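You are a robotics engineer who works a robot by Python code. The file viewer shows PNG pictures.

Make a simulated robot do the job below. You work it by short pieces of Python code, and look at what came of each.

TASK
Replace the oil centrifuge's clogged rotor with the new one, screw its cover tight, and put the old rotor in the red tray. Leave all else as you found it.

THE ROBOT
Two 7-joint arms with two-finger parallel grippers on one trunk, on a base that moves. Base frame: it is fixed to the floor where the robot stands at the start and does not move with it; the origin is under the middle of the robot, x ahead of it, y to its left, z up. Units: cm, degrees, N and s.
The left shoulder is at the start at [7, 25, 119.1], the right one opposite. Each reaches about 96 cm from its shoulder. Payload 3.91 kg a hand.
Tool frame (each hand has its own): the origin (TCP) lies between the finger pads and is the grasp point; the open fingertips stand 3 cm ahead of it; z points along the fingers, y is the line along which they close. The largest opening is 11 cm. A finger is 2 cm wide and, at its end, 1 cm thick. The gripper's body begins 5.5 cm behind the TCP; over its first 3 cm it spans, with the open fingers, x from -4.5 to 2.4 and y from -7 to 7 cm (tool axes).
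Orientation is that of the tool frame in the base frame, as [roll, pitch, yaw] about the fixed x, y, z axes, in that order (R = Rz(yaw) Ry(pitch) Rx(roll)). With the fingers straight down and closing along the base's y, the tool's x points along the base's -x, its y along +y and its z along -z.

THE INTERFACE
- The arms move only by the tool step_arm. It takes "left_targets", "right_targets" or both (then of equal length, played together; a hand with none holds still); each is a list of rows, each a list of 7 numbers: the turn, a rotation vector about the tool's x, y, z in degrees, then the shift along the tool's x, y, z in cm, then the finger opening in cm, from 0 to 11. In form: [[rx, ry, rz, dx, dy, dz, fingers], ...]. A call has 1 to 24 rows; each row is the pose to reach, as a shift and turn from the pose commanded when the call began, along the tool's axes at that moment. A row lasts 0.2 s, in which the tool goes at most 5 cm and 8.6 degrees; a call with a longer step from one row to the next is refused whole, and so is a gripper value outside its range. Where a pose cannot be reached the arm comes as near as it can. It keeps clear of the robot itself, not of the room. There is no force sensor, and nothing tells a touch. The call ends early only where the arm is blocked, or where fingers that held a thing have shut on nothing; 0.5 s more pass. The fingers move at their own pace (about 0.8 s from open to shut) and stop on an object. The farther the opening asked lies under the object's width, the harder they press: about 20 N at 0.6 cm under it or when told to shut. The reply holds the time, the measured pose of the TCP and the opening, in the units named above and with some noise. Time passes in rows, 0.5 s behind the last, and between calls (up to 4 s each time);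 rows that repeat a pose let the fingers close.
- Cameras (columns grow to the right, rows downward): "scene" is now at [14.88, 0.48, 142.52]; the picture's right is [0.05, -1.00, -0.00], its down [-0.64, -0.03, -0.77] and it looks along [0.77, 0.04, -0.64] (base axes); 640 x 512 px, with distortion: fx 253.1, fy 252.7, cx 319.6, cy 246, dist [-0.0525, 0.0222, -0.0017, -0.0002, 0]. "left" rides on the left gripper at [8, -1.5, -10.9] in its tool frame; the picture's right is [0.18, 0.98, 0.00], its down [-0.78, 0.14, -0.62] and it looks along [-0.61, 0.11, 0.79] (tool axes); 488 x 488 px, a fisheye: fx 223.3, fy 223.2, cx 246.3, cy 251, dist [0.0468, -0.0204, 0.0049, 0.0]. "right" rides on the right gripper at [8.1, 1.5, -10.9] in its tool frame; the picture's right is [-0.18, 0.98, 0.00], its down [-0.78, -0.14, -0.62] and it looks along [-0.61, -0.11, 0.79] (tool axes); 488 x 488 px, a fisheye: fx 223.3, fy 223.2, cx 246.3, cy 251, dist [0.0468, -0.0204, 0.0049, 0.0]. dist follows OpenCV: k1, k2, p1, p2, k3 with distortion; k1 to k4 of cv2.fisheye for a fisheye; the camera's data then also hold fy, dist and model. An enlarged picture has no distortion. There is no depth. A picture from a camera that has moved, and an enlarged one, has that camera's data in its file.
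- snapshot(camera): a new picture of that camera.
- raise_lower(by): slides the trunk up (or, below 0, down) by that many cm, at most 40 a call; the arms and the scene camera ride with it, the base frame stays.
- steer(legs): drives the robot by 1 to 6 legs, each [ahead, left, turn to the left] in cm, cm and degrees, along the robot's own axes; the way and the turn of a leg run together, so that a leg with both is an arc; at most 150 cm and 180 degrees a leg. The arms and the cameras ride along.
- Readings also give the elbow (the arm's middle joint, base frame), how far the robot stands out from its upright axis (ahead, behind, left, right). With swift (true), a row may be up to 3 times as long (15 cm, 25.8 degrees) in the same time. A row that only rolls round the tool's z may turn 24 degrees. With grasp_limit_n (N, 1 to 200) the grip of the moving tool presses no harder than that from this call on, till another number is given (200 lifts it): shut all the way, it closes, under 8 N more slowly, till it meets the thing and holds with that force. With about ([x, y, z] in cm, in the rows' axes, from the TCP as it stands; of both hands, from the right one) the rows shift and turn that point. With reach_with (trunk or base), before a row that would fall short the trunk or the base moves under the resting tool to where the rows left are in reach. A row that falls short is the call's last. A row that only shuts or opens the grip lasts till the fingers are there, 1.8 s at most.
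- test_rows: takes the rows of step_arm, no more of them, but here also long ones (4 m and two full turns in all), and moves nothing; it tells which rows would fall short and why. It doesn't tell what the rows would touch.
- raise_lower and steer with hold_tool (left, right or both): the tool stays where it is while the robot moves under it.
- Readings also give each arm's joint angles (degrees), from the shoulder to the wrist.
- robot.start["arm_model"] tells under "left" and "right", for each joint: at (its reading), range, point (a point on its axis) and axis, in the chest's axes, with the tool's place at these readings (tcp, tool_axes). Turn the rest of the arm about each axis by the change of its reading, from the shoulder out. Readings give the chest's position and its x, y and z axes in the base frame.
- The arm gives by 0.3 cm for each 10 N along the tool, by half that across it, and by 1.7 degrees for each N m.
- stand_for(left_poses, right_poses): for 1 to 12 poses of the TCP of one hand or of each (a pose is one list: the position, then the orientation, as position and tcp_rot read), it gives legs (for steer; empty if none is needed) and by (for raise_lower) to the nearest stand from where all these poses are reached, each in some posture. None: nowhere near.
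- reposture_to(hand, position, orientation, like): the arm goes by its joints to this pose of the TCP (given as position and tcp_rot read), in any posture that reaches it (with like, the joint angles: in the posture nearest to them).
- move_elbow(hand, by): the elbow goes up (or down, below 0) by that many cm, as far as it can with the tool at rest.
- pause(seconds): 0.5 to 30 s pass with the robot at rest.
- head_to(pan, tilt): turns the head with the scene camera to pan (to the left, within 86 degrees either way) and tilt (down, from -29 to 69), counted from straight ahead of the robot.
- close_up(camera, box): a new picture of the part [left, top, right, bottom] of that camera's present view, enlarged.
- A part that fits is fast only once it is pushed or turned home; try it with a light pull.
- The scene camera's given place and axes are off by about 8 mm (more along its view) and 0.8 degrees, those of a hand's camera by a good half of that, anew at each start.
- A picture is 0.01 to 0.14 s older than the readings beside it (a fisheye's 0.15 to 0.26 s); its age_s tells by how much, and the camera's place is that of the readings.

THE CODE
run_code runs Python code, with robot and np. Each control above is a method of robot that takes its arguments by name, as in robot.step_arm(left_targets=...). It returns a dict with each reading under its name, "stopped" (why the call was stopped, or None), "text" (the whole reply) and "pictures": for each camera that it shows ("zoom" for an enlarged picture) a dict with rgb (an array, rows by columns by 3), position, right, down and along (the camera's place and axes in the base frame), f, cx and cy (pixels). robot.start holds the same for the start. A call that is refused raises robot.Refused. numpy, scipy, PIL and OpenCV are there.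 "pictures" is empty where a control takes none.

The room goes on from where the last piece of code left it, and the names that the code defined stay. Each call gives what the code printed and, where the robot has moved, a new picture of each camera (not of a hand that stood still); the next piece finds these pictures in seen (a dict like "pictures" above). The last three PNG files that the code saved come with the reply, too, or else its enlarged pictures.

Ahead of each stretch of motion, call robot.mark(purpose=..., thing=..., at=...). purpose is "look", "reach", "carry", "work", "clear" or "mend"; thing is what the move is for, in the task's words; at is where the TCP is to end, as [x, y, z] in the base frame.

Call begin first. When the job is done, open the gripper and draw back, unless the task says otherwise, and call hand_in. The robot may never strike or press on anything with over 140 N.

Request:
begin()

```text
The code runs in /workdir/runs/start0.
time_s: 0.0
left_position: [63.85, 22.72, 114.44]
left_tcp_rot: [-180.0, -0.1, 180.0]
left_grip_width: 11.01
left_joint angles: [93.8, 38.4, -73.8, 88.0, -87.7, 108.5, -129.7]
left_elbow: [39.28, 48.45, 121.83]
right_position: [45.06, -21.82, 120.29]
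right_tcp_rot: [180.0, 0.0, 180.0]
right_grip_width: 10.99
right_joint angles: [96.2, 48.0, -62.9, 118.6, -69.9, 115.2, -103.9]
right_elbow: [34.54, -53.44, 123.03]
trunk travel left (down, up): [-62.6, 31.4]
robot x, y, heading: [-0.1, -0.12, -0.1]
stands out: [69.4, 29.0, 56.6, 61.6]
chest position: [0.49, 0.01, 119.06]
chest axes: [[1.0, 0.0, -0.004], [0.0, 1.0, 0.0001], [0.004, -0.0001, 1.0]]
head pan, tilt: [3.1, 39.7]
at 0 s; pictures: scene, right, left
```

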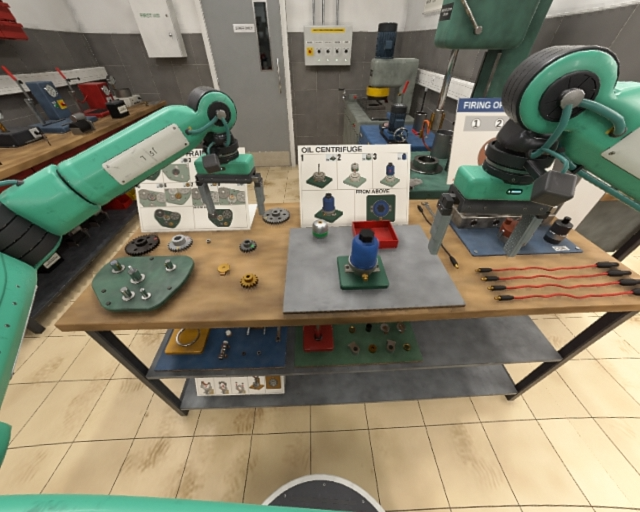

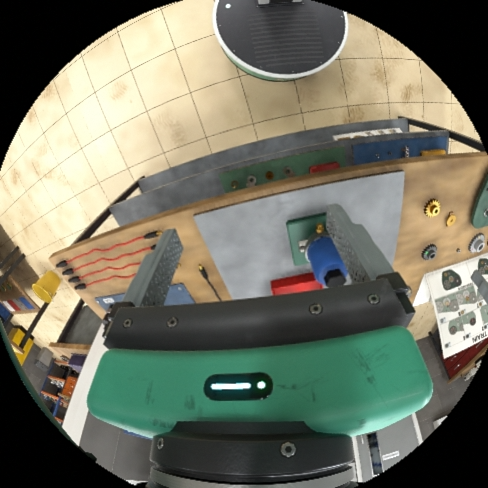

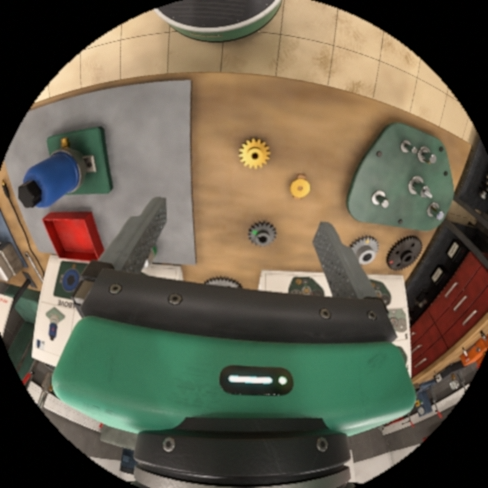

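```python
from PIL import Image
import cv2
def save(p,name,scale=1):
    im=Image.fromarray(np.asarray(p['rgb']).astype(np.uint8))
    if scale!=1: im=im.resize((int(im.width*scale),int(im.height*scale)),Image.LANCZOS)
    im.save(name)
a=robot.close_up(camera='scene',box=[292,138,416,232]); print(a['text']); 
b=robot.close_up(camera='scene',box=[300,210,410,298])
c=robot.close_up(camera='left',box=[10,110,130,270])
for n,r in zip('abc',(a,b,c)):
    save(r['pictures']['zoom'],n+'.png'); print({k:v for k,v in r['pictures']['zoom'].items() if k!='rgb'}, r['pictures']['zoom']['rgb'].shape)
print(robot.start.keys()); print(robot.start['arm_model'])
print({k:v for k,v in robot.start['pictures']['scene'].items() if k!='rgb'})
```

```text
5.09 times; it has an f, cx and cy of its own
{'position': array([ 14.88,   0.48, 142.52]), 'right': array([ 5.360e-02, -9.986e-01, -3.000e-04]), 'down': array([-0.6413, -0.0342, -0.7665]), 'along': array([ 0.7654,  0.0413, -0.6422]), 'f': 1289.1, 'cx': 141.7, 'cy': 570.6, 'age_s': 0.018} (512, 640, 3)
{'position': array([ 14.88,   0.48, 142.52]), 'right': array([ 5.360e-02, -9.986e-01, -3.000e-04]), 'down': array([-0.6413, -0.0342, -0.7665]), 'along': array([ 0.7654,  0.0413, -0.6422]), 'f': 1456.9, 'cx': 113.8, 'cy': 208.7, 'age_s': 0.018} (512, 640, 3)
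{'position': array([ 55.85,  21.02, 125.3 ]), 'right': array([-1.791e-01,  9.838e-01,  4.000e-04]), 'down': array([0.7763, 0.1411, 0.6143]), 'along': array([ 0.6043,  0.1105, -0.789 ]), 'f': 214.3, 'cx': 459.3, 'cy': 459.3, 'age_s': 0.219} (488, 488, 3)
dict_keys(['stopped', 'text', 'time_s', 'left_position', 'left_tcp_rot', 'left_grip_width', 'left_joint angles', 'left_elbow', 'right_position', 'right_tcp_rot', 'right_grip_width', 'right_joint angles', 'right_elbow', 'trunk travel left (down, up)', 'robot x, y, heading', 'stands out', 'chest position', 'chest axes', 'head pan, tilt', 'pictures', 'arm_model'])
{'left': {'at': [93.77, 38.45, -73.77, 87.96, -87.72, 108.54, -129.71], 'range': [[-66.0, 170.0], [-23.0, 147.0], [-147.0, 147.0], [2.0, 144.0], [-164.0, 164.0], [-115.0, 115.0], [-172.0, 172.0]], 'point': [[6.52, 17.45, 0.06], [6.52, 25.01, 0.06], [15.89, 32.48, 0.71], [38.92, 48.38, 2.88], [47.59, 41.04, 6.78], [62.77, 22.7, 14.89], [62.81, 22.69, 9.39]], 'axis': [[0.0, -1.0, 0.0001], [-0.0697, 0.0001, 0.9976], [-0.7812, -0.6218, -0.0545], [0.2403, -0.219, -0.9457], [-0.6035, 0.7293, -0.3222], [0.7692, 0.639, 0.0054], [-0.007, 0.0001, 1.0]], 'slides': [False, False, False, False, False, False, False], 'tcp': [62.91, 22.69, -4.11], 'tool_axes': [[-1.0, -0.0001, -0.007], [-0.0001, 1.0, -0.0001], [0.007, -0.0001, -1.0]]}, 'right': {'at': [96.2, 48.03, -62.91, 118.6, -69.86, 115.16, -103.91], 'range': [[-66.0, 170.0], [-23.0, 147.0], [-147.0, 147.0], [2.0, 144.0], [-164.0, 164.0], [-115.0, 115.0], [-172.0, 172.0]], 'point': [[6.52, -17.43, 0.06], [6.52, -24.99, 0.06], [14.49, -33.91, 0.96], [34.31, -53.54, 4.12], [38.6, -43.87, 9.8], [44.0, -21.76, 20.53], [44.04, -21.76, 15.03]], 'axis': [[0.0, -1.0, 0.0001], [0.112, -0.0001, -0.9937], [0.6645, -0.7435, 0.075], [-0.4362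, -0.3045, 0.8468], [0.2146, 0.8787, 0.4265], [-0.9707, 0.2404, -0.007], [0.0071, -0.0003, -1.0]], 'slides': [False, False, False, False, False, False, False], 'tcp': [44.13, -21.77, 1.53], 'tool_axes': [[-1.0, 0.0, -0.0071], [0.0, 1.0, -0.0003], [0.0071, -0.0003, -1.0]]}}
{'position': array([ 14.88,   0.48, 142.52]), 'right': array([ 5.360e-02, -9.986e-01, -3.000e-04]), 'down': array([-0.6413, -0.0342, -0.7665]), 'along': array([ 0.7654,  0.0413, -0.6422]), 'f': 253.1, 'cx': 319.6, 'cy': 246.0, 'fy': 252.7, 'dist': array([-0.0525,  0.0222, -0.0017, -0.0002,  0.    ]), 'model': 'radial', 'age_s': 0.018}
at 0 s; pictures: a.png, b.png, c.png
```

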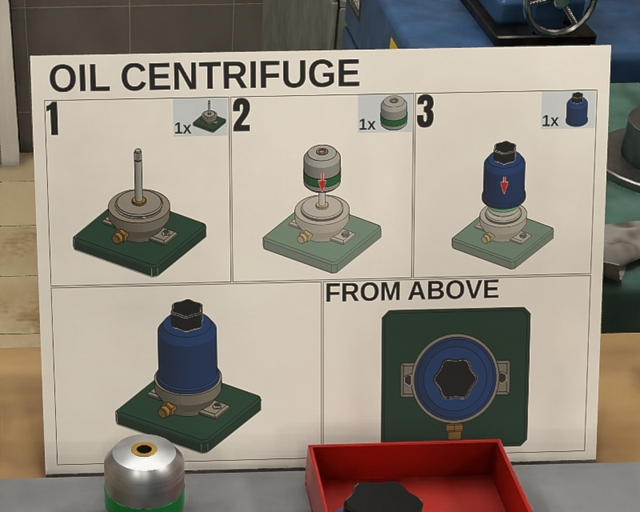

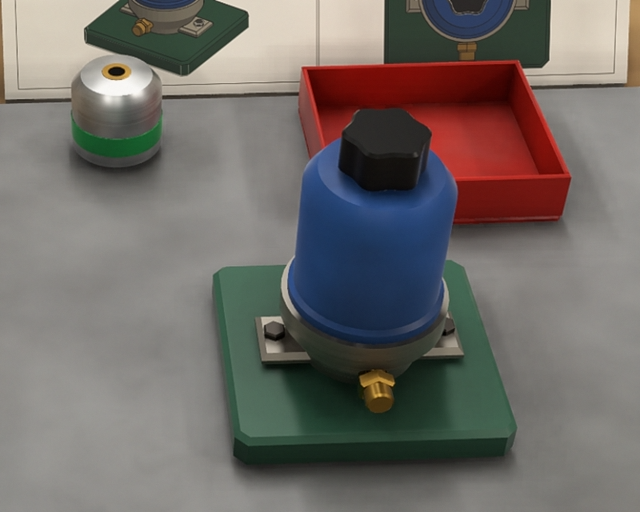

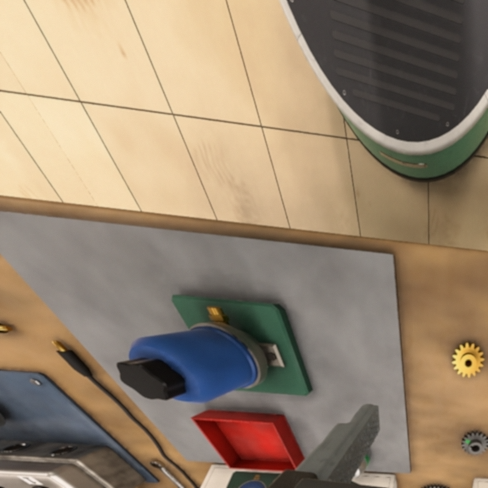

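```python
def zoom(cam,box,name=None):
    r=robot.close_up(camera=cam,box=list(box))['pictures']['zoom']
    if name: save(r,name)
    return r
z1=zoom('scene',[298,154,340,190],'a.png')
z2=zoom('scene',[335,154,410,192],'b.png')
z3=zoom('right',[270,200,370,300],'c.png')
print({k:v for k,v in z3.items() if k!='rgb'})
for c_ in ('left','right'): print({k:v for k,v in robot.start['pictures'][c_].items() if k!='rgb'})
```

```text
{'position': array([ 37.07, -20.43, 131.17]), 'right': array([0.1783, 0.984 , 0.0018]), 'down': array([ 0.7756, -0.1417,  0.615 ]), 'along': array([ 0.6055, -0.1083, -0.7885]), 'f': 950.3, 'cx': -101.5, 'cy': 248.6, 'age_s': 0.207}
{'position': array([ 55.85,  21.02, 125.3 ]), 'right': array([-1.791e-01,  9.838e-01,  4.000e-04]), 'down': array([0.7763, 0.1411, 0.6143]), 'along': array([ 0.6043,  0.1105, -0.789 ]), 'f': 223.3, 'cx': 246.3, 'cy': 251.0, 'fy': 223.2, 'dist': array([ 0.0468, -0.0204,  0.0049,  0.    ]), 'model': 'fisheye', 'age_s': 0.219}
{'position': array([ 37.07, -20.43, 131.17]), 'right': array([0.1783, 0.984 , 0.0018]), 'down': array([ 0.7756, -0.1417,  0.615 ]), 'along': array([ 0.6055, -0.1083, -0.7885]), 'f': 223.3, 'cx': 246.3, 'cy': 251.0, 'fy': 223.2, 'dist': array([ 0.0468, -0.0204,  0.0049,  0.    ]), 'model': 'fisheye', 'age_s': 0.207}
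at 0 s; pictures: a.png, b.png, c.png
```

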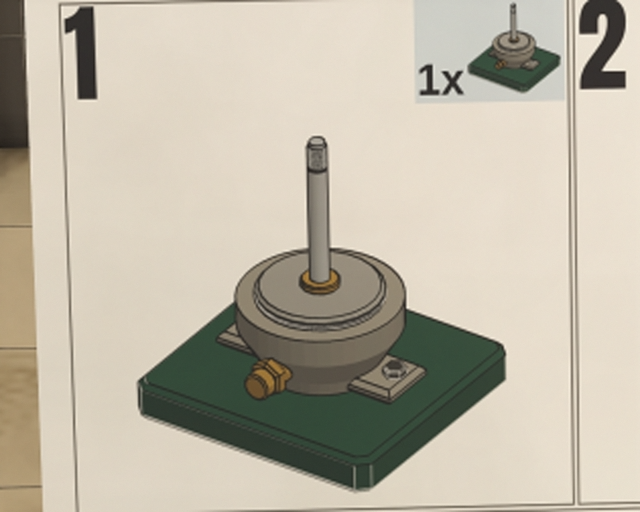

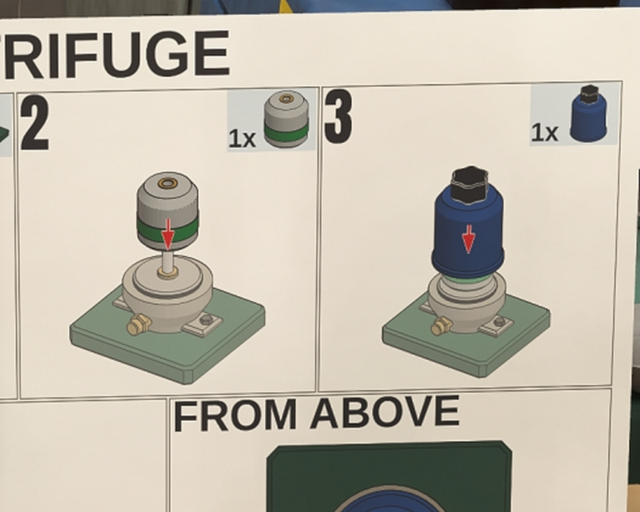

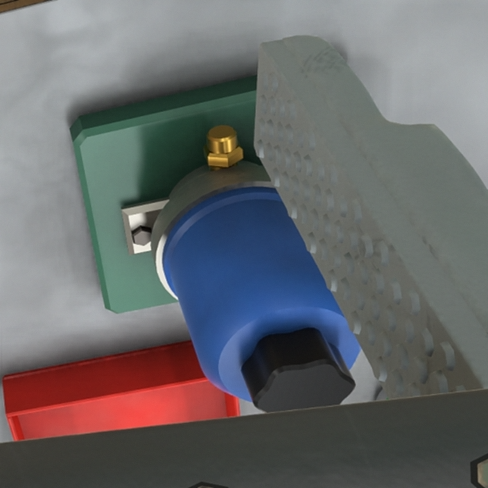

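```python
def ray(p,u,v):
    if p.get('model')=='fisheye':
        K=np.array([[p['f'],0,p['cx']],[0,p['fy'],p['cy']],[0,0,1]])
        x,y=cv2.fisheye.undistortPoints(np.array([[[u,v]]],float),K,np.array(p['dist'],float))[0,0]
    elif p.get('model')=='radial':
        K=np.array([[p['f'],0,p['cx']],[0,p['fy'],p['cy']],[0,0,1]])
        x,y=cv2.undistortPoints(np.array([[[u,v]]],float),K,np.array(p['dist'],float))[0,0]
    else:
        x,y=(u-p['cx'])/p['f'],(v-p['cy'])/p['f']
    d=x*np.array(p['right'])+y*np.array(p['down'])+np.array(p['along'])
    return np.array(p['position'],float),d/np.linalg.norm(d)
def proj(p,X):
    X=np.atleast_2d(X)-np.array(p['position'])
    c=np.stack([X@p['right'],X@p['down'],X@p['along']],1)
    if p.get('model')=='fisheye':
        K=np.array([[p['f'],0,p['cx']],[0,p['fy'],p['cy']],[0,0,1]])
        return cv2.fisheye.projectPoints(c[None].astype(float),np.zeros(3),np.zeros(3),K,np.array(p['dist'],float))[0][0]
    if p.get('model')=='radial':
        K=np.array([[p['f'],0,p['cx']],[0,p['fy'],p['cy']],[0,0,1]])
        return cv2.projectPoints(c.astype(float),np.zeros(3),np.zeros(3),K,np.array(p['dist'],float))[0][:,0]
    return np.stack([p['f']*c[:,0]/c[:,2]+p['cx'],p['f']*c[:,1]/c[:,2]+p['cy']],1)
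def tri(*obs):
    A=np.zeros((3,3));b=np.zeros(3);rs=[]
    for p,u,v in obs:
        o,d=ray(p,u,v);M=np.eye(3)-np.outer(d,d);A+=M;b+=M@o;rs.append((o,M))
    X=np.linalg.solve(A,b)
    return X.round(2),[round(float(np.linalg.norm(M@(X-o))),2) for o,M in rs]
def onz(p,u,v,z):
    o,d=ray(p,u,v);return (o+d*(z-o[2])/d[2]).round(2)
S0=b['pictures']['zoom'];R0=z3;L0=c['pictures']['zoom']
L1=zoom('left',[12,120,122,230],'a.png')
L2=zoom('left',[120,220,200,290],'b.png')
S1=zoom('scene',[335,220,395,295],'c.png')
print(tri((S0,386,131),(R0,300,385),(L0,142,380)))
print(tri((S0,378,402),(R0,222,135),(L0,214,311)))
print(tri((S0,448,324),(R0,141,236)))
print(tri((S0,274,328),(L0,270,358)))
```

```text
(array([ 68.34,  -9.03, 103.26]), [0.37, 0.22, 0.16])
(array([63.09, -9.49, 91.54]), [0.68, 0.37, 0.42])
(array([ 68.75, -13.37,  91.07]), [0.49, 0.49])
(array([68.21, -5.01, 90.69]), [0.41, 0.41])
at 0 s; pictures: a.png, b.png, c.png
```

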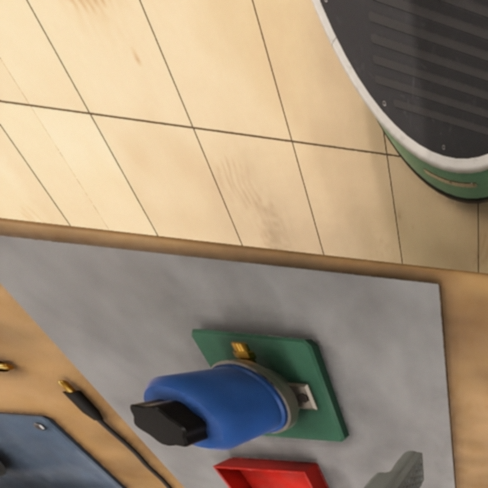

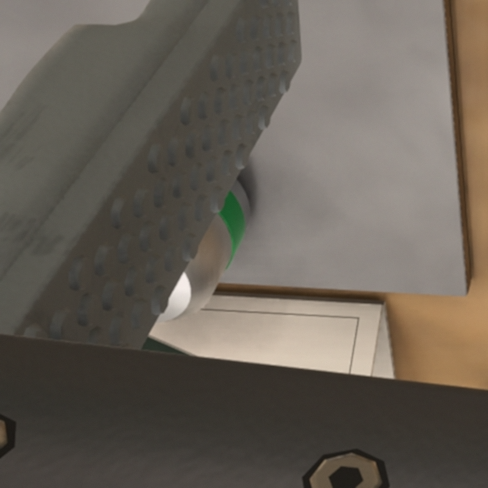

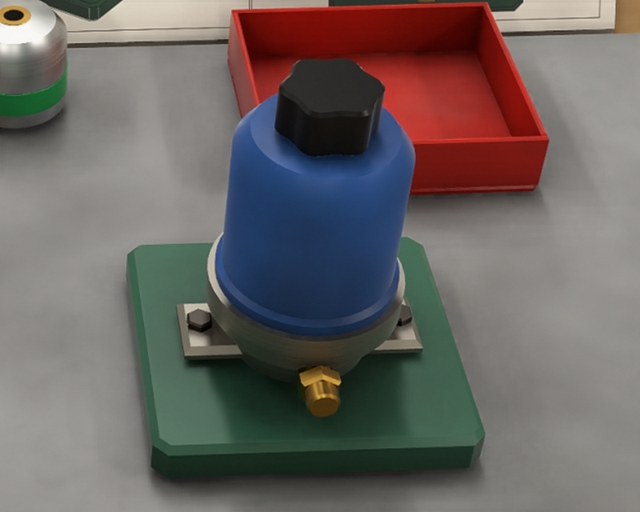

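```python
P0=robot.start['pictures'];SC=P0['scene'];RC=P0['right'];LC=P0['left']
print('mat FL',tri((SC,283,312),(L0,393,254),(RC,404,171.5)))
print('mat FR',tri((SC,465.5,305),(RC,194,215)))
print('mat BL',tri((SC,290,229),(L0,410,471)))
print('tray FR top',tri((S0,570,176),(R0,4,377)))
print('tray FL top', tri((S0,570,176),(L0,193,417)))
print('tray BL top', tri((S0,302,68),(L0,295,468)))
for z in (87.5,88,88.5):
    print(z,'plate',onz(S1,153,470,z),onz(S1,476,465,z),'tray',onz(S0,562,219,z),onz(S0,300,118,z), 'rotor front',onz(S0,118,167,z))
# knob
for uv in [(303,59),(347,58),(383,86),(367,116),(311,120),(277,91)]: print(onz(S1,*uv,103.3))
print('rotor top',[onz(S0,117,71,z) for z in (93,93.5,94,94.5)])
print('rotor w',onz(S0,71,115,91),onz(S0,163,115,91))
print('cover w',onz(S1,231,150,100),onz(S1,415,160,100),onz(S1,216,262,94),onz(S1,400,268,94))
print('card',onz(SC,300,227,88),onz(SC,409,225,88))
S2=zoom('scene',[355,223,379,243],'a.png');S3=zoom('scene',[305,215,335,243],'b.png')
```

```text
mat FL (array([53.57, 12.18, 88.12]), [0.6, 0.04, 0.6])
mat FR (array([ 58.34, -36.49,  87.13]), [0.3, 0.3])
mat BL (array([90.83, 15.58, 86.73]), [0.12, 0.12])
tray FR top (array([ 77.84, -21.23,  92.49]), [0.54, 0.54])
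tray FL top (array([ 81.28, -22.11,  90.64]), [0.19, 0.19])
tray BL top (array([89.96, -7.14, 91.47]), [0.08, 0.08])
87.5 plate [61.86 -2.91 87.5 ] [ 62.84 -16.33  87.5 ] tray [ 80.91 -22.13  87.5 ] [90.04 -7.31 87.5 ] rotor front [84.42  3.97 87.5 ]
88 plate [61.43 -2.88 88.  ] [ 62.41 -16.18  88.  ] tray [ 80.31 -21.92  88.  ] [89.36 -7.24 88.  ] rotor front [83.78  3.94 88.  ]
88.5 plate [61.   -2.85 88.5 ] [ 61.97 -16.03  88.5 ] tray [ 79.71 -21.72  88.5 ] [88.68 -7.17 88.5 ] rotor front [83.15  3.91 88.5 ]
[ 69.34  -7.95 103.3 ]
[ 69.5   -9.66 103.3 ]
[ 67.75 -10.86 103.3 ]
[ 65.85 -10.05 103.3 ]
[ 65.5   -7.95 103.3 ]
[ 67.22  -6.81 103.3 ]
rotor top [array([86.68,  4.16, 93.  ]), array([85.96,  4.12, 93.5 ]), array([85.23,  4.09, 94.  ]), array([84.51,  4.05, 94.5 ])]
rotor w [84.84  6.81 91.  ] [85.13  1.33 91.  ]
cover w [ 67.67  -5.37 100.  ] [ 67.43 -12.52 100.  ] [67.66 -5.24 94.  ] [ 67.7  -12.84  94.  ]
card [90.38 11.79 88.  ] [ 93.87 -28.83  88.  ]
at 0 s; pictures: a.png, b.png
```

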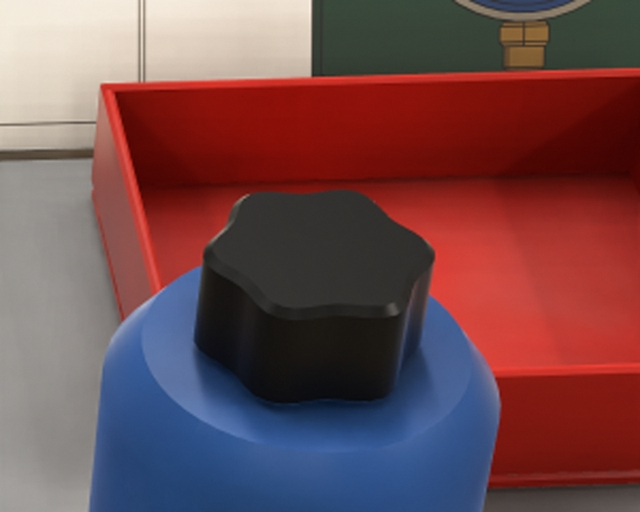

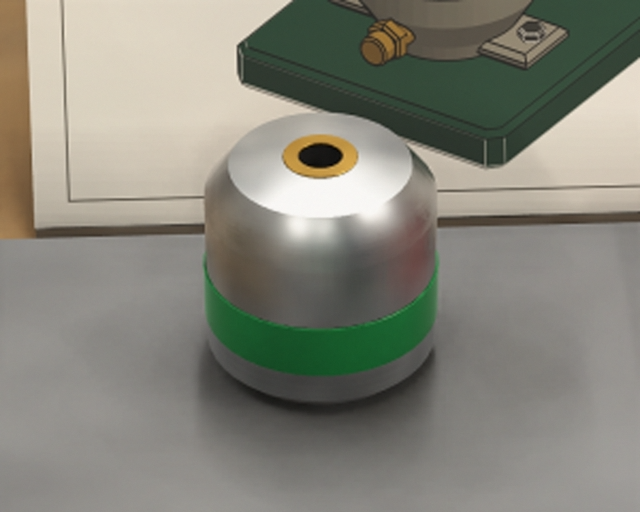

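```python
from scipy.spatial.transform import Rotation as Rot
A0=a['pictures']['zoom']
bl,br=onz(A0,46,474,87.6),onz(A0,597,462,87.6);print(bl,br,np.linalg.norm(bl-br))
for z in (110,112,114,116,118):
    tl,tr=onz(A0,30,56,z),onz(A0,610,45,z);print(z,tl,tr,np.linalg.norm(tl-tr))
bl,br=onz(SC,142,232,87.4),onz(SC,249,229,87.4);print('gear card',bl,br,np.linalg.norm(bl-br))
print([onz(SC,137,180,z) for z in (100,104,108)])
def Rdown(yaw=0,tilt=0):
    # fingers down, then leaning forward by tilt, the whole turned by yaw (ccw from above)
    R0=np.diag([-1.,1,-1])
    return Rot.from_euler('z',yaw,degrees=True).as_matrix()@Rot.from_euler('y',-tilt,degrees=True).as_matrix()@R0
def rpy(R): return Rot.from_matrix(R).as_euler('xyz',degrees=True)
def Rm(e): return Rot.from_euler('xyz',e,degrees=True).as_matrix()
print(Rdown(0,20))
for tilt,yaw in ((0,0),(15,-20),(25,-25),(35,-25)):
    e=list(rpy(Rdown(yaw,tilt)))
    r=robot.stand_for(left_poses=[[86,4,91.5]+e,[85,-14.5,92]+e,[85,-14.5,102]+e,[68.3,-9,98]+e,[68.3,-9,109]+e],right_poses=[[68.3,-9,104.6,180,0,180],[68.3,-9,115,180,0,180],[62,-32,112,180,0,180]])
    print(tilt,yaw,r['text'])
```

```text
[90.91 11.56 87.6 ] [ 94.58 -28.85  87.6 ] 40.576310822942006
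110 [113.23  14.17 110.  ] [118.06 -29.84 110.  ] 44.27424759383269
112 [107.18  13.32 112.  ] [111.71 -27.98 112.  ] 41.547694280188395
114 [101.13  12.48 114.  ] [105.37 -26.11 114.  ] 38.822232032689726
116 [ 95.09  11.64 116.  ] [ 99.02 -24.25 116.  ] 36.10452880179992
118 [ 89.04  10.8  118.  ] [ 92.68 -22.38 118.  ] 33.37906529548124
gear card [85.03 70.25 87.4 ] [88.96 30.65 87.4 ] 39.79453354419423
[array([101.92,  76.93, 100.  ]), array([ 93.73,  69.74, 104.  ]), array([ 85.55,  62.55, 108.  ])]
[[-0.93969262  0.          0.34202014]
 [ 0.          1.          0.        ]
 [-0.34202014  0.         -0.93969262]]
0 0 legs: [[22.5, -15.0, 0.0]]
by: 0.0
15 -20 legs: [[22.5, -7.5, 0.0]]
by: 0.0
25 -25 legs: [[15.0, -15.0, 0.0]]
by: 0.0
35 -25 legs: [[15.0, -7.5, 0.0]]
by: 0.0
at 0 s; pictures: scene
```

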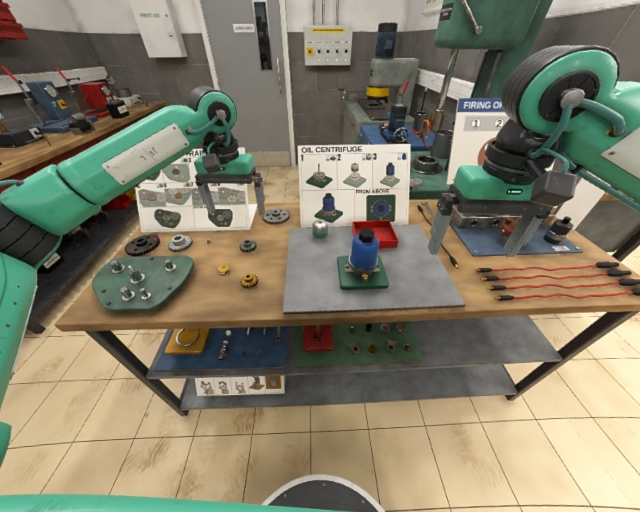

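```python
AM=robot.start['arm_model']
def fk(hand,q,allp=False):
    m=AM[hand];T=np.eye(4);pts=[]
    for i in range(7):
        p=np.array(m['point'][i]);ax=np.array(m['axis'][i]);ax=ax/np.linalg.norm(ax)
        pts.append(T[:3,:3]@p+T[:3,3])
        R=Rot.from_rotvec(ax*np.radians(q[i]-m['at'][i])).as_matrix()
        Ti=np.eye(4);Ti[:3,:3]=R;Ti[:3,3]=p-R@p;T=T@Ti
    p=T[:3,:3]@np.array(m['tcp'])+T[:3,3];R=T[:3,:3]@np.array(m['tool_axes']).T
    return (p,R,np.array(pts)) if allp else (p,R)
last=robot.start
def pose(hand,r=None):
    r=r or last
    return np.array(r[hand+'_position'],float),Rm(r[hand+'_tcp_rot'])
def row(p0,R0,p,R,g):
    return [float(x) for x in list(Rot.from_matrix(R0.T@R).as_rotvec(degrees=True))+list(R0.T@(np.array(p)-p0))+[g]]
p0,Rl=pose('left')
for x in (70,74,78,82):
    print(x,robot.test_rows(left_targets=[row(p0,Rl,[x,4,92],Rdown(),11)])['text'])
print('base front',[onz(SC,322,475,z) for z in (20,25,30)], tri((RC,285,78),(LC,222,33)))
print('table edge',onz(SC,60,328,87.2),onz(SC,330,321,87.2),onz(SC,630,307,87.2))
print('legs',onz(SC,184,414,0),onz(SC,510,400,0))
print(onz(SC,150,378,45),onz(SC,150,378,50))
```

```text
70 every row is in reach
74 every row is in reach
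78 every row is in reach
82 left hand would fall short: row 1 (row 1: joint 4 at its end (1 is at the shoulder); short by 1.4 cm and 0.0 degrees; no clear posture reaches the last pose from here; it does with the base 10.0 cm ahead and 0.0 to the left; it does with the tool turned by [0.0, -30.0, 0.0] degrees about the base axes; with reach_with the robot looks for a place from which the rows are in reach)
base front [array([29.68,  0.41, 20.  ]), array([29.08,  0.42, 25.  ]), array([28.48,  0.42, 30.  ])] (array([25.74,  2.47,  7.91]), [2.74, 2.74])
table edge [45.13 67.28 87.2 ] [51.47 -0.17 87.2 ] [ 59.4 -80.8  87.2]
legs [50.95 69.89  0.  ] [ 65.72 -95.3    0.  ]
[50.24 66.25 45.  ] [48.43 62.88 50.  ]
at 0 s; pictures: scene
```

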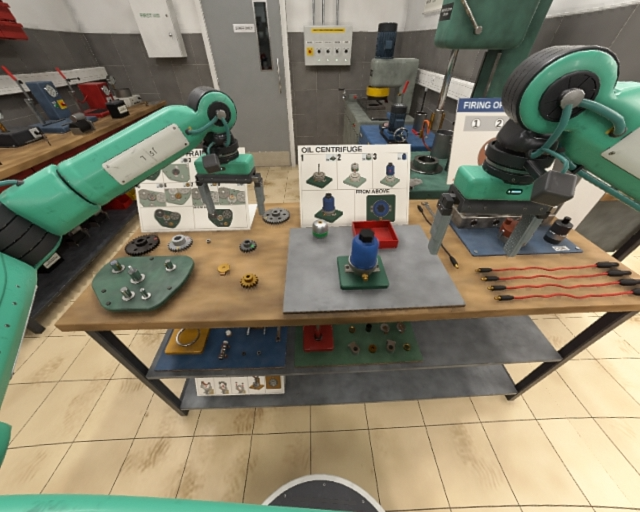

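```python
robot.mark(purpose='reach',thing="oil centrifuge's cover",at=[68.3,-9,104.6])
last=robot.steer(legs=[[15,-10,0]]);print(last['text'])
```

```text
time_s: 2.1
left_position: [78.95, 12.84, 114.59]
left_tcp_rot: [-180.0, -0.1, -179.9]
left_grip_width: 11.01
left_joint angles: [93.8, 38.4, -73.8, 87.9, -87.7, 108.6, -129.7]
left_elbow: [54.71, 38.57, 121.62]
right_position: [60.23, -31.59, 120.38]
right_tcp_rot: [180.0, 0.0, -179.9]
right_grip_width: 10.99
right_joint angles: [96.2, 48.0, -62.9, 118.5, -69.8, 115.2, -103.9]
right_elbow: [49.72, -63.34, 123.11]
trunk travel left (down, up): [-62.6, 31.4]
robot x, y, heading: [15.0, -9.73, 0.3]
stands out: [69.4, 29.0, 56.5, 61.6]
chest position: [15.53, -9.84, 119.05]
chest axes: [[1.0, 0.0012, -0.0038], [-0.0012, 1.0, 0.0], [0.0038, 0.0, 1.0]]
head pan, tilt: [3.1, 39.7]
at 2 s; pictures: scene, right, left
```

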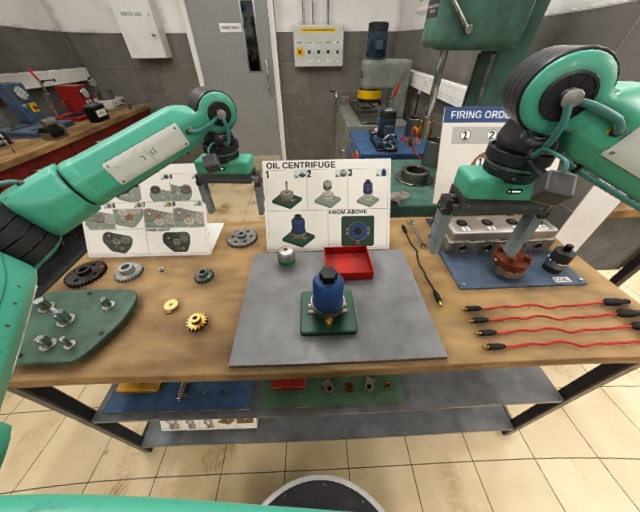

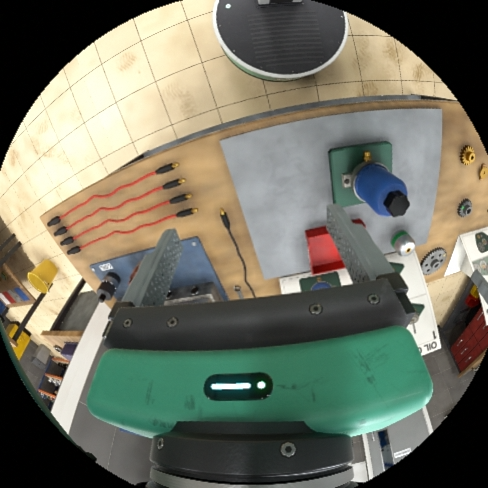

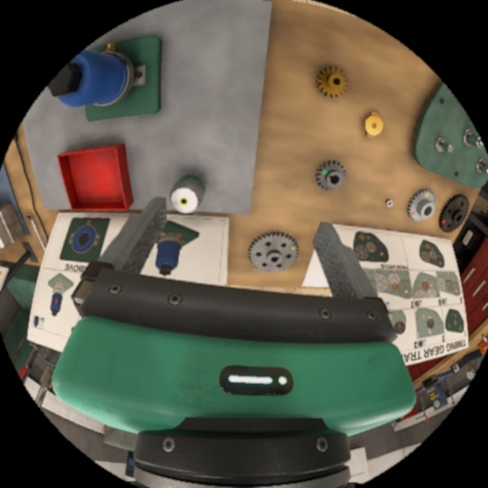

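```python
V1=dict(seen)
for i in range(3):
    r=robot.snapshot(camera='right');p=r['pictures']['right'];print(r['text'],list(r.keys()),p['position'],p['along'],p['right'])
print(V1['right']['position'],V1['left']['position'],V1['scene']['position'])
S4=zoom('scene',[285,262,372,340],'a.png')
R4=zoom('right',[320,132,420,232],'b.png')
L4=zoom('left',[50,25,170,130],'c.png')
```

```text
taken ['stopped', 'text', 'taken', 'pictures'] [ 52.15 -30.21 131.15] [ 0.6043 -0.1091 -0.7893] [ 1.769e-01  9.842e-01 -5.000e-04]
taken ['stopped', 'text', 'taken', 'pictures'] [ 52.15 -30.21 131.15] [ 0.6043 -0.1091 -0.7893] [ 1.769e-01  9.842e-01 -5.000e-04]
taken ['stopped', 'text', 'taken', 'pictures'] [ 52.15 -30.21 131.15] [ 0.6043 -0.1091 -0.7893] [ 1.769e-01  9.842e-01 -5.000e-04]
[ 52.15 -30.21 131.15] [ 70.85  11.3  125.22] [ 29.93  -9.4  142.53]
at 2 s; pictures: a.png, b.png, c.png
```

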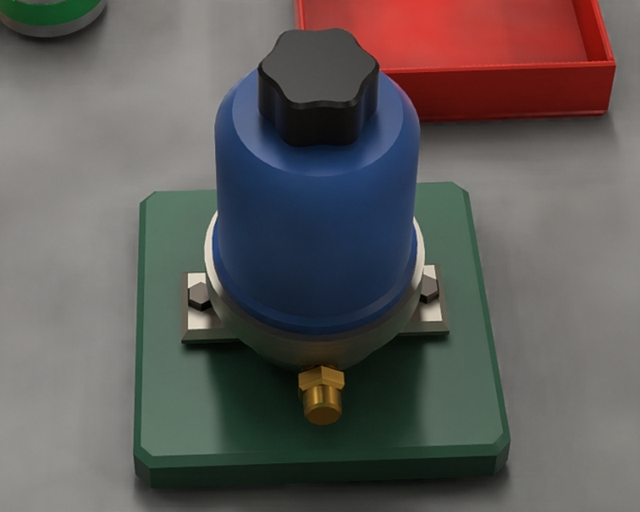

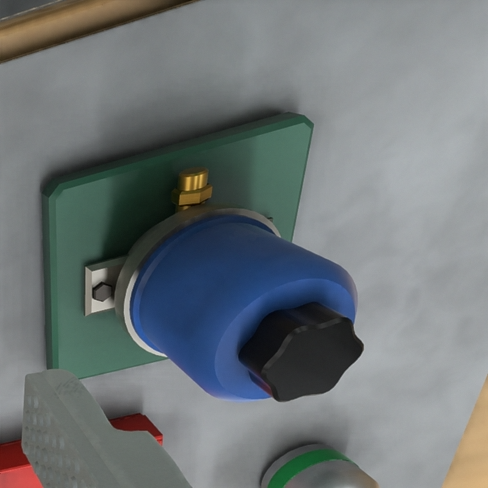

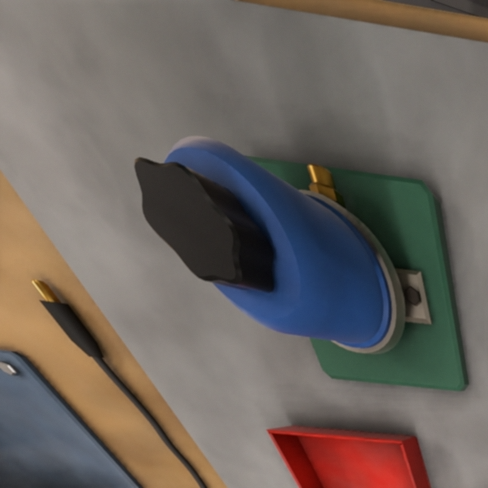

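```python
S5=zoom('scene',[270,225,380,300],'a.png')
R5=zoom('right',[380,220,426,266],'b.png')
L5=zoom('left',[158,165,218,225],'c.png')
```

```text
at 2 s; pictures: a.png, b.png, c.png
```

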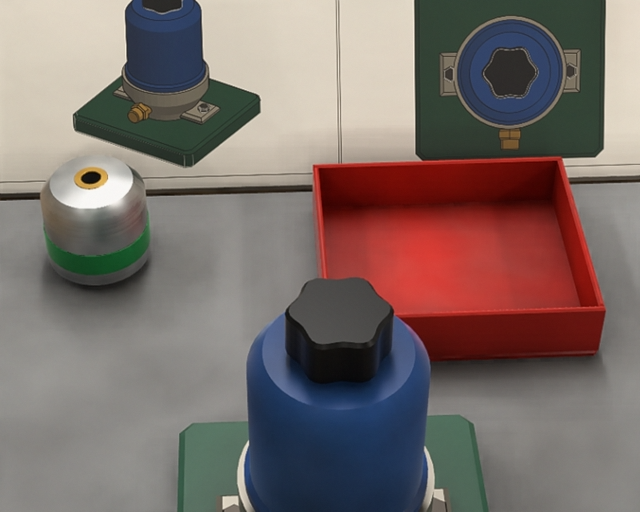

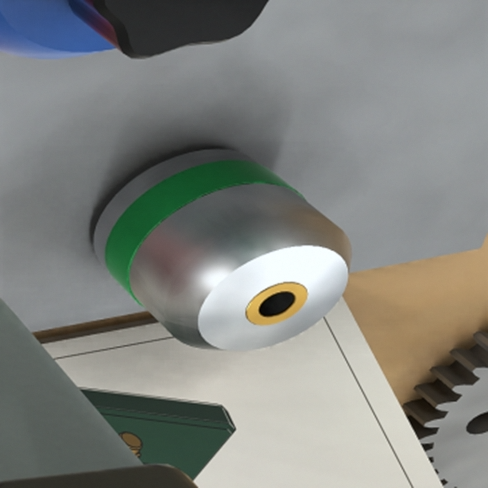

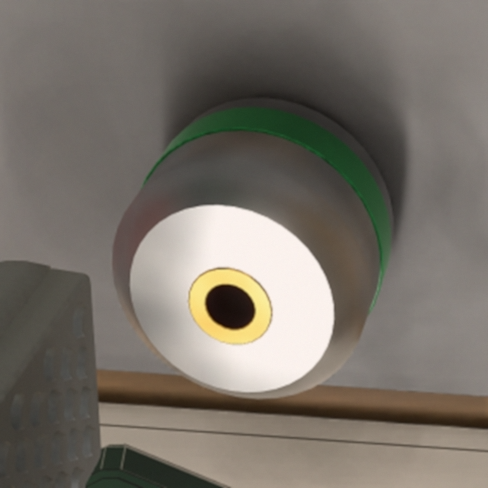

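```python
from scipy.optimize import least_squares
OBS=[]
def ob(name,cam,p,u,v,s=1.0): OBS.append((name,cam,{k:x for k,x in p.items() if k!='rgb'},u,v,s))
for n,l in {
 'knob':[('s',S0,386,131),('s',S2,318,249),('r',R0,300,385),('l',L0,142,380),('s',S4,318.5,66),('r',R4,312,360),('l',L4,186,220)],
 'boltR':[('r',R0,141,237),('s',S4,428,285),('r',R4,102,292)],
 'boltL':[('s',S1,199,318),('l',L0,270,358),('s',S4,199,294),('l',L4,411,296)],
 'rotor':[('s',S3,320.5,155.5),('s',S5,91,178),('r',R5,276.5,303.5),('l',L5,230.5,306)],
 'trayFR':[('s',S0,570,176),('r',R0,4,377),('l',L0,193,417),('s',S5,605,309),('l',L4,268,430)],
 'trayBL':[('s',S0,302,68),('l',L0,295,468),('s',S5,313,165)],
 'trayFL':[('r',R4,162,436),('l',L4,404,438)],
 'nip':[('s',S1,323,402),('r',R0,222,135),('s',S4,322,411),('r',R4,193,173)],
 'matFL':[('s',SC,283,312),('l',L0,393,254),('r',RC,404,171.5),('s',V1['scene'],229,365),('r',V1['right'],442,109)],
 'matFR':[('s',SC,465.5,305),('r',RC,194,215),('s',V1['scene'],447.5,357),('r',V1['right'],220,141)],
 'matBL':[('s',SC,290,229),('l',L2,467,294),('s',V1['scene'],254,253.5),('l',V1['left'],250,213)],
 'gearY':[('l',LC,254.5,154),('l',V1['left'],333,81),('s',V1['scene'],196.5,320),('s',SC,249,279.5),('r',RC,434,209),('r',V1['right'],469,156)],
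 }.items():
    for cam,p,u,v in l: ob(n,cam,p,u,v)
CAL={k:np.zeros(6) for k in 'slr'}
def corr(p,cam,cal=None):
    d=(cal or CAL)[cam];R=np.stack([p['right'],p['down'],p['along']],1)
    R2=R@Rot.from_rotvec(np.radians(d[3:])).as_matrix()
    q=dict(p);q['position']=np.array(p['position'])+R@d[:3];q['right'],q['down'],q['along']=R2.T
    return q
def bundle(verbose=True):
    global CAL,PT
    names=sorted({o[0] for o in OBS})
    X0=[tri(*[(o[2],o[3],o[4]) for o in OBS if o[0]==n])[0] for n in names]
    pri=np.array([.5,.5,.8,.5,.5,.5]+[.3,.3,.45,.3,.3,.3]*2)
    def res(x):
        cal={k:x[6*i:6*i+6] for i,k in enumerate('slr')};r=list(x[:18]/pri)
        for n,cam,p,u,v,s in OBS:
            X=x[18+3*names.index(n):][:3]
            sig=s*np.hypot(1.0,p['f']*0.0012)
            r+=list((proj(corr(p,cam,cal),X)[0]-[u,v])/sig)
        return np.array(r)
    s=least_squares(res,np.r_[np.zeros(18),np.ravel(X0)],loss='soft_l1',f_scale=2)
    CAL={k:s.x[6*i:6*i+6] for i,k in enumerate('slr')}
    sd=np.sqrt(np.diag(np.linalg.inv(s.jac.T@s.jac)))
    PT={n:s.x[18+3*i:21+3*i] for i,n in enumerate(names)}
    if verbose:
        for i,k in enumerate('slr'): print(k,CAL[k].round(2),sd[6*i:6*i+6].round(2))
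        for i,n in enumerate(names): print(n,PT[n].round(2),sd[18+3*i:21+3*i].round(2))
        rr=s.fun[18:].reshape(-1,2);print('rms',rr.std().round(2),[(o[0],o[1],e.round(1).tolist()) for o,e in zip(OBS,rr) if np.abs(e).max()>2])
bundle()
kc=PT['knob']
for uv in [(295,30),(343,29),(378,63),(350,104),(293,105),(259,67)]:
    X=onz(corr(S4,'s'),*uv,kc[2]-0.05)-kc;print(np.hypot(X[0],X[1]).round(2),np.degrees(np.arctan2(X[1],X[0])).round(1))
```

```text
s [ 0.31 -0.09 -0.58  0.32 -0.21  0.33] [0.28 0.29 0.34 0.23 0.21 0.21]
l [ 0.02  0.11  0.21 -0.37 -0.09  0.34] [0.24 0.24 0.32 0.26 0.2  0.2 ]
r [ 0.05 -0.13 -0.03 -0.16 -0.66 -0.6 ] [0.23 0.23 0.32 0.2  0.27 0.2 ]
boltL [68.44 -4.91 90.67] [0.29 0.26 0.32]
boltR [ 69.12 -13.71  90.95] [0.3  0.26 0.35]
gearY [64.63 24.07 87.84] [0.3  0.3  0.42]
knob [ 68.64  -9.23 103.1 ] [0.27 0.24 0.29]
matBL [90.96 15.76 87.86] [0.45 0.29 0.5 ]
matFL [53.94 12.19 87.4 ] [0.29 0.29 0.38]
matFR [ 58.73 -37.23  86.63] [0.37 0.34 0.61]
nip [63.24 -9.74 91.09] [0.28 0.26 0.32]
rotor [87.61  4.29 93.15] [0.29 0.26 0.35]
trayBL [90.89 -7.35 91.54] [0.44 0.28 0.41]
trayFL [80.15 -8.31 90.7 ] [0.31 0.27 0.35]
trayFR [ 81.58 -22.29  90.58] [0.31 0.28 0.34]
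rms 2.09 [('trayFR', 'r', [0.0, 19.7]), ('trayBL', 'l', [0.0, 2.2]), ('trayFL', 'l', [-1.0, 2.8]), ('nip', 'r', [-0.5, -2.5])]
1.99 24.4
2.12 -23.6
2.1 -80.3
1.96 -144.5
1.88 156.5
1.97 90.8
at 2 s; pictures: none, as the robot has not moved
```

```python
OBS[:]=[o for o in OBS if not(o[0]=='trayFR' and o[1]=='r')]
bundle();kc=PT['knob']
p0,R0_=pose('right')
rows=[]
for f in (1/3,2/3,1): rows.append(row(p0,R0_,p0+f*(np.array([kc[0],kc[1],110])-p0),Rdown(-264.7*f),8))
rows.append(row(p0,R0_,[kc[0],kc[1],104.4],Rdown(-264.7),8))
for y in (-200,-120,-40,0,15,30,45,55): rows.append(row(p0,R0_,[kc[0],kc[1],104.4],Rdown(y),8))
print(robot.test_rows(right_targets=rows)['text'])
print(robot.test_rows(right_targets=rows[:-2]+[row(p0,R0_,[kc[0],kc[1],116],Rdown(30),8)])['text'])
# knob height from the side
s=corr(S4,'s')
for nm,uv,rad in (('knob bottom',(295,146),None),):
    top=onz(s,293,105,kc[2]-.1)
    for z in (101.4,101,100.6,100.2): print(z,top,onz(s,*uv,z))
```

```text
s [ 0.29 -0.01 -0.63  0.44 -0.2   0.32] [0.28 0.28 0.34 0.23 0.21 0.2 ]
l [ 0.08  0.11  0.15 -0.41 -0.14  0.25] [0.24 0.24 0.32 0.27 0.2  0.19]
r [-0.   -0.09  0.05  0.05 -0.55 -0.4 ] [0.23 0.23 0.32 0.2  0.26 0.19]
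boltL [68.44 -4.9  90.75] [0.28 0.26 0.32]
boltR [ 69.05 -13.67  91.01] [0.3  0.26 0.34]
gearY [64.61 24.05 87.99] [0.3  0.3  0.41]
knob [ 68.63  -9.24 103.16] [0.27 0.24 0.29]
matBL [90.95 15.78 87.97] [0.45 0.28 0.5 ]
matFL [53.94 12.2  87.55] [0.29 0.28 0.37]
matFR [ 58.58 -37.07  86.86] [0.37 0.33 0.6 ]
nip [63.18 -9.71 91.22] [0.28 0.26 0.31]
rotor [87.6   4.3  93.22] [0.29 0.26 0.35]
trayBL [90.9  -7.34 91.65] [0.44 0.28 0.41]
trayFL [80.1  -8.3  90.77] [0.3  0.27 0.34]
trayFR [ 81.63 -22.27  90.77] [0.31 0.28 0.33]
rms 0.74 [('knob', 'r', [2.1, 3.1]), ('trayBL', 'l', [-0.0, 2.1]), ('trayFL', 'l', [-0.9, 2.3])]
right hand would fall short: row 3, 4, 5, 6 (row 3: joint 7 at its end (1 is at the shoulder); short by 0.7 cm and 22.0 degrees; another posture of the arm reaches the last pose; with reach_with the robot looks for a place from which the rows are in reach)
right hand would fall short: row 3, 4, 5, 6 (row 3: joint 7 at its end (1 is at the shoulder); short by 0.7 cm and 22.0 degrees; another posture of the arm reaches the last pose; with reach_with the robot looks for a place from which the rows are in reach)
101.4 [ 66.93  -8.47 103.06] [ 66.61  -8.56 101.4 ]
101 [ 66.93  -8.47 103.06] [ 66.97  -8.55 101.  ]
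100.6 [ 66.93  -8.47 103.06] [ 67.33  -8.54 100.6 ]
100.2 [ 66.93  -8.47 103.06] [ 67.69  -8.53 100.2 ]
at 2 s; pictures: scene
```

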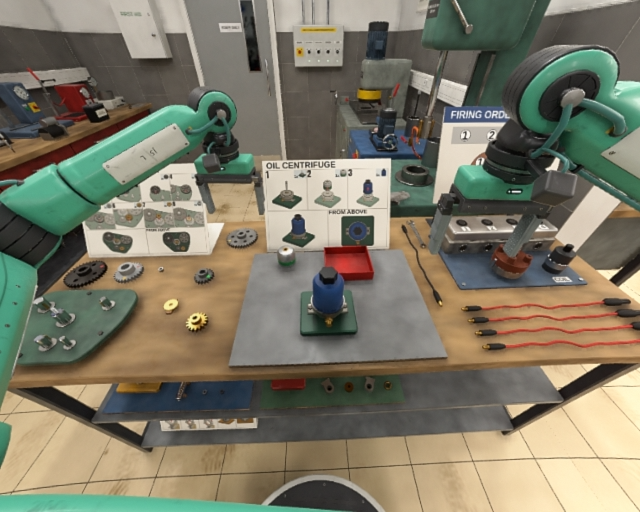

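```python
def rz_row(p0,R0,p,rz,g): return [0,0,float(rz)]+[float(x) for x in R0.T@(np.array(p)-p0)]+[g]
for tot in (204.7,234,264.7):
    rows=[rz_row(p0,R0_,p0+f*(np.array([kc[0],kc[1],110])-p0),tot*f,8) for f in np.linspace(1/8,1,8)]
    rows.append(rz_row(p0,R0_,[kc[0],kc[1],104.4],tot,8))
    print(tot,robot.test_rows(right_targets=rows)['text'])
    if tot<210:
        for y in (140,70,0,-20,-40,-50,-60,-70,-80,-90,-100,-110): rows.append(rz_row(p0,R0_,[kc[0],kc[1],104.4],y,8))
        print('   ',robot.test_rows(right_targets=rows)['text'])
def ik(hand,p,R,q0,r=None,w=0.003):
    r=r or last;C=np.array(r['chest position']);A=np.array(r['chest axes']).T
    pc=A.T@(np.array(p)-C);Rc=A.T@R;q0=np.array(q0,float)
    def f(q):
        pp,RR=fk(hand,q);return np.r_[pp-pc,Rot.from_matrix(Rc.T@RR).as_rotvec(degrees=True),w*(q-q0)]
    return least_squares(f,q0).x
q=last['right_joint angles']
for f in np.linspace(0,1,6):
    q=ik('right',p0+f*(np.array([kc[0],kc[1],104.4])-p0),Rdown(-264.7*f),q);print(q.round(0))
```

```text
204.7 every row is in reach
    right hand would fall short: row 18, 19, 20, 21 (row 18: joint 7 at its end (1 is at the shoulder); short by 0.0 cm and 7.0 degrees; another posture of the arm reaches the last pose; with reach_with the robot looks for a place from which the rows are in reach)
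234 every row is in reach
264.7 every row is in reach
[  96.   48.  -63.  118.  -70.  115. -105.]
[ 97.  43. -71. 116. -74. 109. -50.]
[ 98.  37. -78. 114. -77. 103.   5.]
[ 98.  31. -83. 110. -80.  98.  59.]
[ 98.  25. -88. 105. -82.  94. 112.]
[ 96.  18. -91.  99. -84.  90. 165.]
at 2 s; pictures: scene
```

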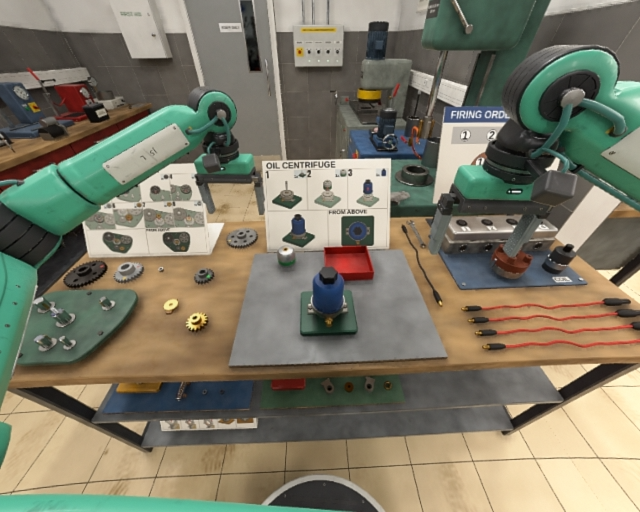

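```python
HE={'left':[],'right':[]}
def camR(p): return np.stack([p['right'],p['down'],p['along']],1)
def note_he(r):
    for h in ('left','right'):
        if h in r['pictures']:
            p,R=pose(h,r);c=r['pictures'][h]
            HE[h].append((R.T@(c['position']-p),R.T@camR(c)))
note_he(robot.start);note_he(last)
for h in HE:
    for t,R in HE[h]: print(h,t.round(2),R.T.round(4).tolist())
def cam_nom(h):
    sg=1 if h=='right' else -1
    a=np.radians(10.23)*sg;e=np.radians(37.95)
    r=np.array([-np.sin(a),np.cos(a),0]);hz=np.array([np.cos(a),np.sin(a),0])
    al=-hz*np.sin(e)+np.array([0,0,np.cos(e)]);dn=np.cross(al,r)
    return np.array([8.05,1.47*sg,-10.9]),np.stack([r,dn,al],1)
def tcp_from_cam(h,c):
    t,Rc=cam_nom(h);R=Rot.from_matrix(camR(c)@Rc.T).as_matrix();return np.array(c['position'])-R@t,R
CMD={h:tcp_from_cam(h,V1[h]) for h in ('left','right')};GR={'left':11.,'right':11.}
for h in CMD: print(h,CMD[h][0].round(2),rpy(CMD[h][1]).round(2))
def show(r):
    print('t',r['time_s'],'stopped',r['stopped'])
    for h in ('left','right'):
        print(h,r[h+'_position'],r[h+'_tcp_rot'],'grip',r[h+'_grip_width'],'q',r[h+'_joint angles'])
        if h in r['pictures']:
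            p,R=tcp_from_cam(h,r['pictures'][h]);print('   cam-tcp',p.round(2),'err',(p-CMD[h][0]).round(2),Rot.from_matrix(R@CMD[h][1].T).as_rotvec(degrees=True).round(2))
    if r['stopped']: print(r['text'])
def play(rows,**kw):
    global last
    last=robot.step_arm(**{h+'_targets':v for h,v in rows.items()},**kw)
    for h,v in rows.items():
        p,R=CMD[h];e=v[-1];CMD[h]=(p+R@np.array(e[3:6]),R@Rot.from_rotvec(e[:3],degrees=True).as_matrix());GR[h]=e[6]
    note_he(last);show(last);return last
p0,R0_=CMD['right']
tgt=np.array([66.3,-15.5,112.5])
robot.mark(purpose='reach',thing="oil centrifuge's cover",at=[68.6,-9.2,104.4])
try:
    play({'right':[rz_row(p0,R0_,p0+f*(tgt-p0),185*f,11-2*f) for f in np.linspace(0,1,13)[1:]]})
except robot.Refused as e:
    print(e)
    play({'right':[rz_row(p0,R0_,p0+f*(tgt-p0),185*f,11-2*f) for f in np.linspace(0,1,23)[1:]]})
```

```text
left [  8.02  -1.7  -10.85] [[0.1791, 0.9838, -0.0001], [-0.7752, 0.1411, -0.6157], [-0.6057, 0.1105, 0.7879]]
right [  7.99   1.39 -10.88] [[-0.1783, 0.984, -0.0018], [-0.7756, -0.1417, -0.615], [-0.6055, -0.1083, 0.7885]]
left [ 78.88  12.81 114.31] [ 1.7994e+02 -7.0000e-02 -1.7980e+02]
right [ 60.19 -31.68 120.24] [-1.7998e+02 -7.0000e-02 -1.7996e+02]
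row 1 steps farther than a row can; nothing moved
t 7.7 stopped None
left [78.83, 12.94, 114.36] [-180.0, -0.1, -179.9] grip 11.01 q [93.8, 38.4, -73.8, 87.9, -87.7, 108.6, -129.7]
right [66.2, -15.52, 112.56] [179.8, 0.0, -4.9] grip 9.1 q [118.1, 26.1, -104.2, 106.4, -66.3, 82.3, 80.5]
at 8 s; pictures: scene, right
```

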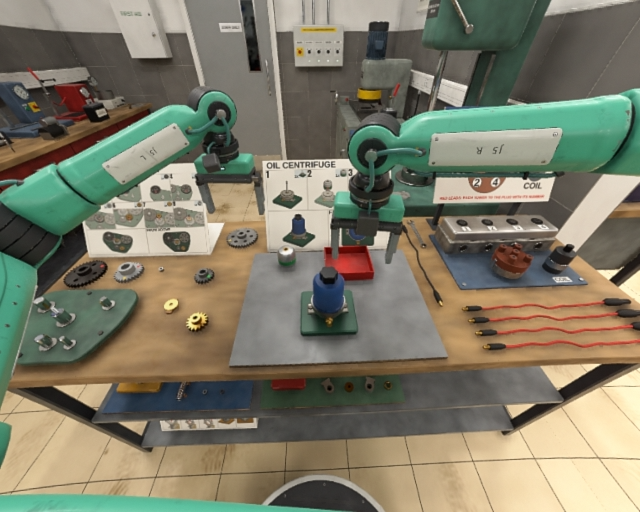

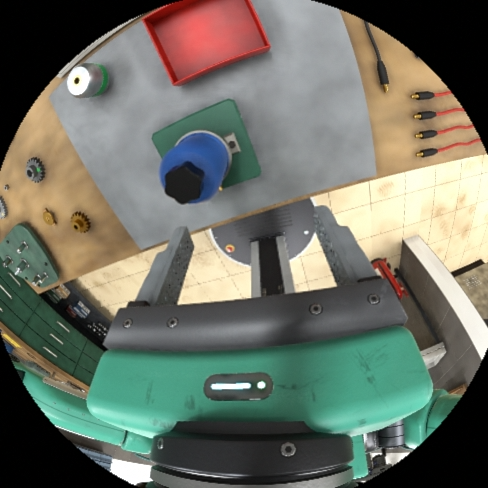

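```python
V2=dict(seen)
def show(r):
    print('t',r['time_s'],'stopped',r['stopped'],'chest',r['chest position'])
    for h in ('left','right'):
        print(h,r[h+'_position'],r[h+'_tcp_rot'],'grip',r[h+'_grip_width'],'q',r[h+'_joint angles'])
        c=robot.snapshot(camera=h)['pictures'][h]
        pp,RR=pose(h,r);HE[h].append((RR.T@(c['position']-pp),RR.T@camR(c)))
        p,R=tcp_from_cam(h,c);print('   cam-tcp',p.round(2),'err',(p-CMD[h][0]).round(2),Rot.from_matrix(R@CMD[h][1].T).as_rotvec(degrees=True).round(2))
    if r['stopped']: print(r['text'])
show(last)
R6=zoom('right',[145,95,265,215],'a.png')
R7=zoom('right',[58,52,116,110],'b.png')
R8=zoom('right',[140,0,280,110],'c.png')
```

```text
t 7.7 stopped None chest [15.64, -9.85, 119.09]
left [78.83, 12.94, 114.36] [-180.0, -0.1, -179.9] grip 11.01 q [93.8, 38.4, -73.8, 87.9, -87.7, 108.6, -129.7]
   cam-tcp [ 79.01  12.84 114.36] err [0.13 0.03 0.05] [-0.07  0.06 -0.1 ]
right [66.2, -15.52, 112.56] [179.8, 0.0, -4.9] grip 9.1 q [118.1, 26.1, -104.2, 106.4, -66.3, 82.3, 80.5]
   cam-tcp [ 66.22 -15.52 112.66] err [-0.08 -0.02  0.16] [-0.05 -0.1   0.09]
at 8 s; pictures: a.png, b.png, c.png
```

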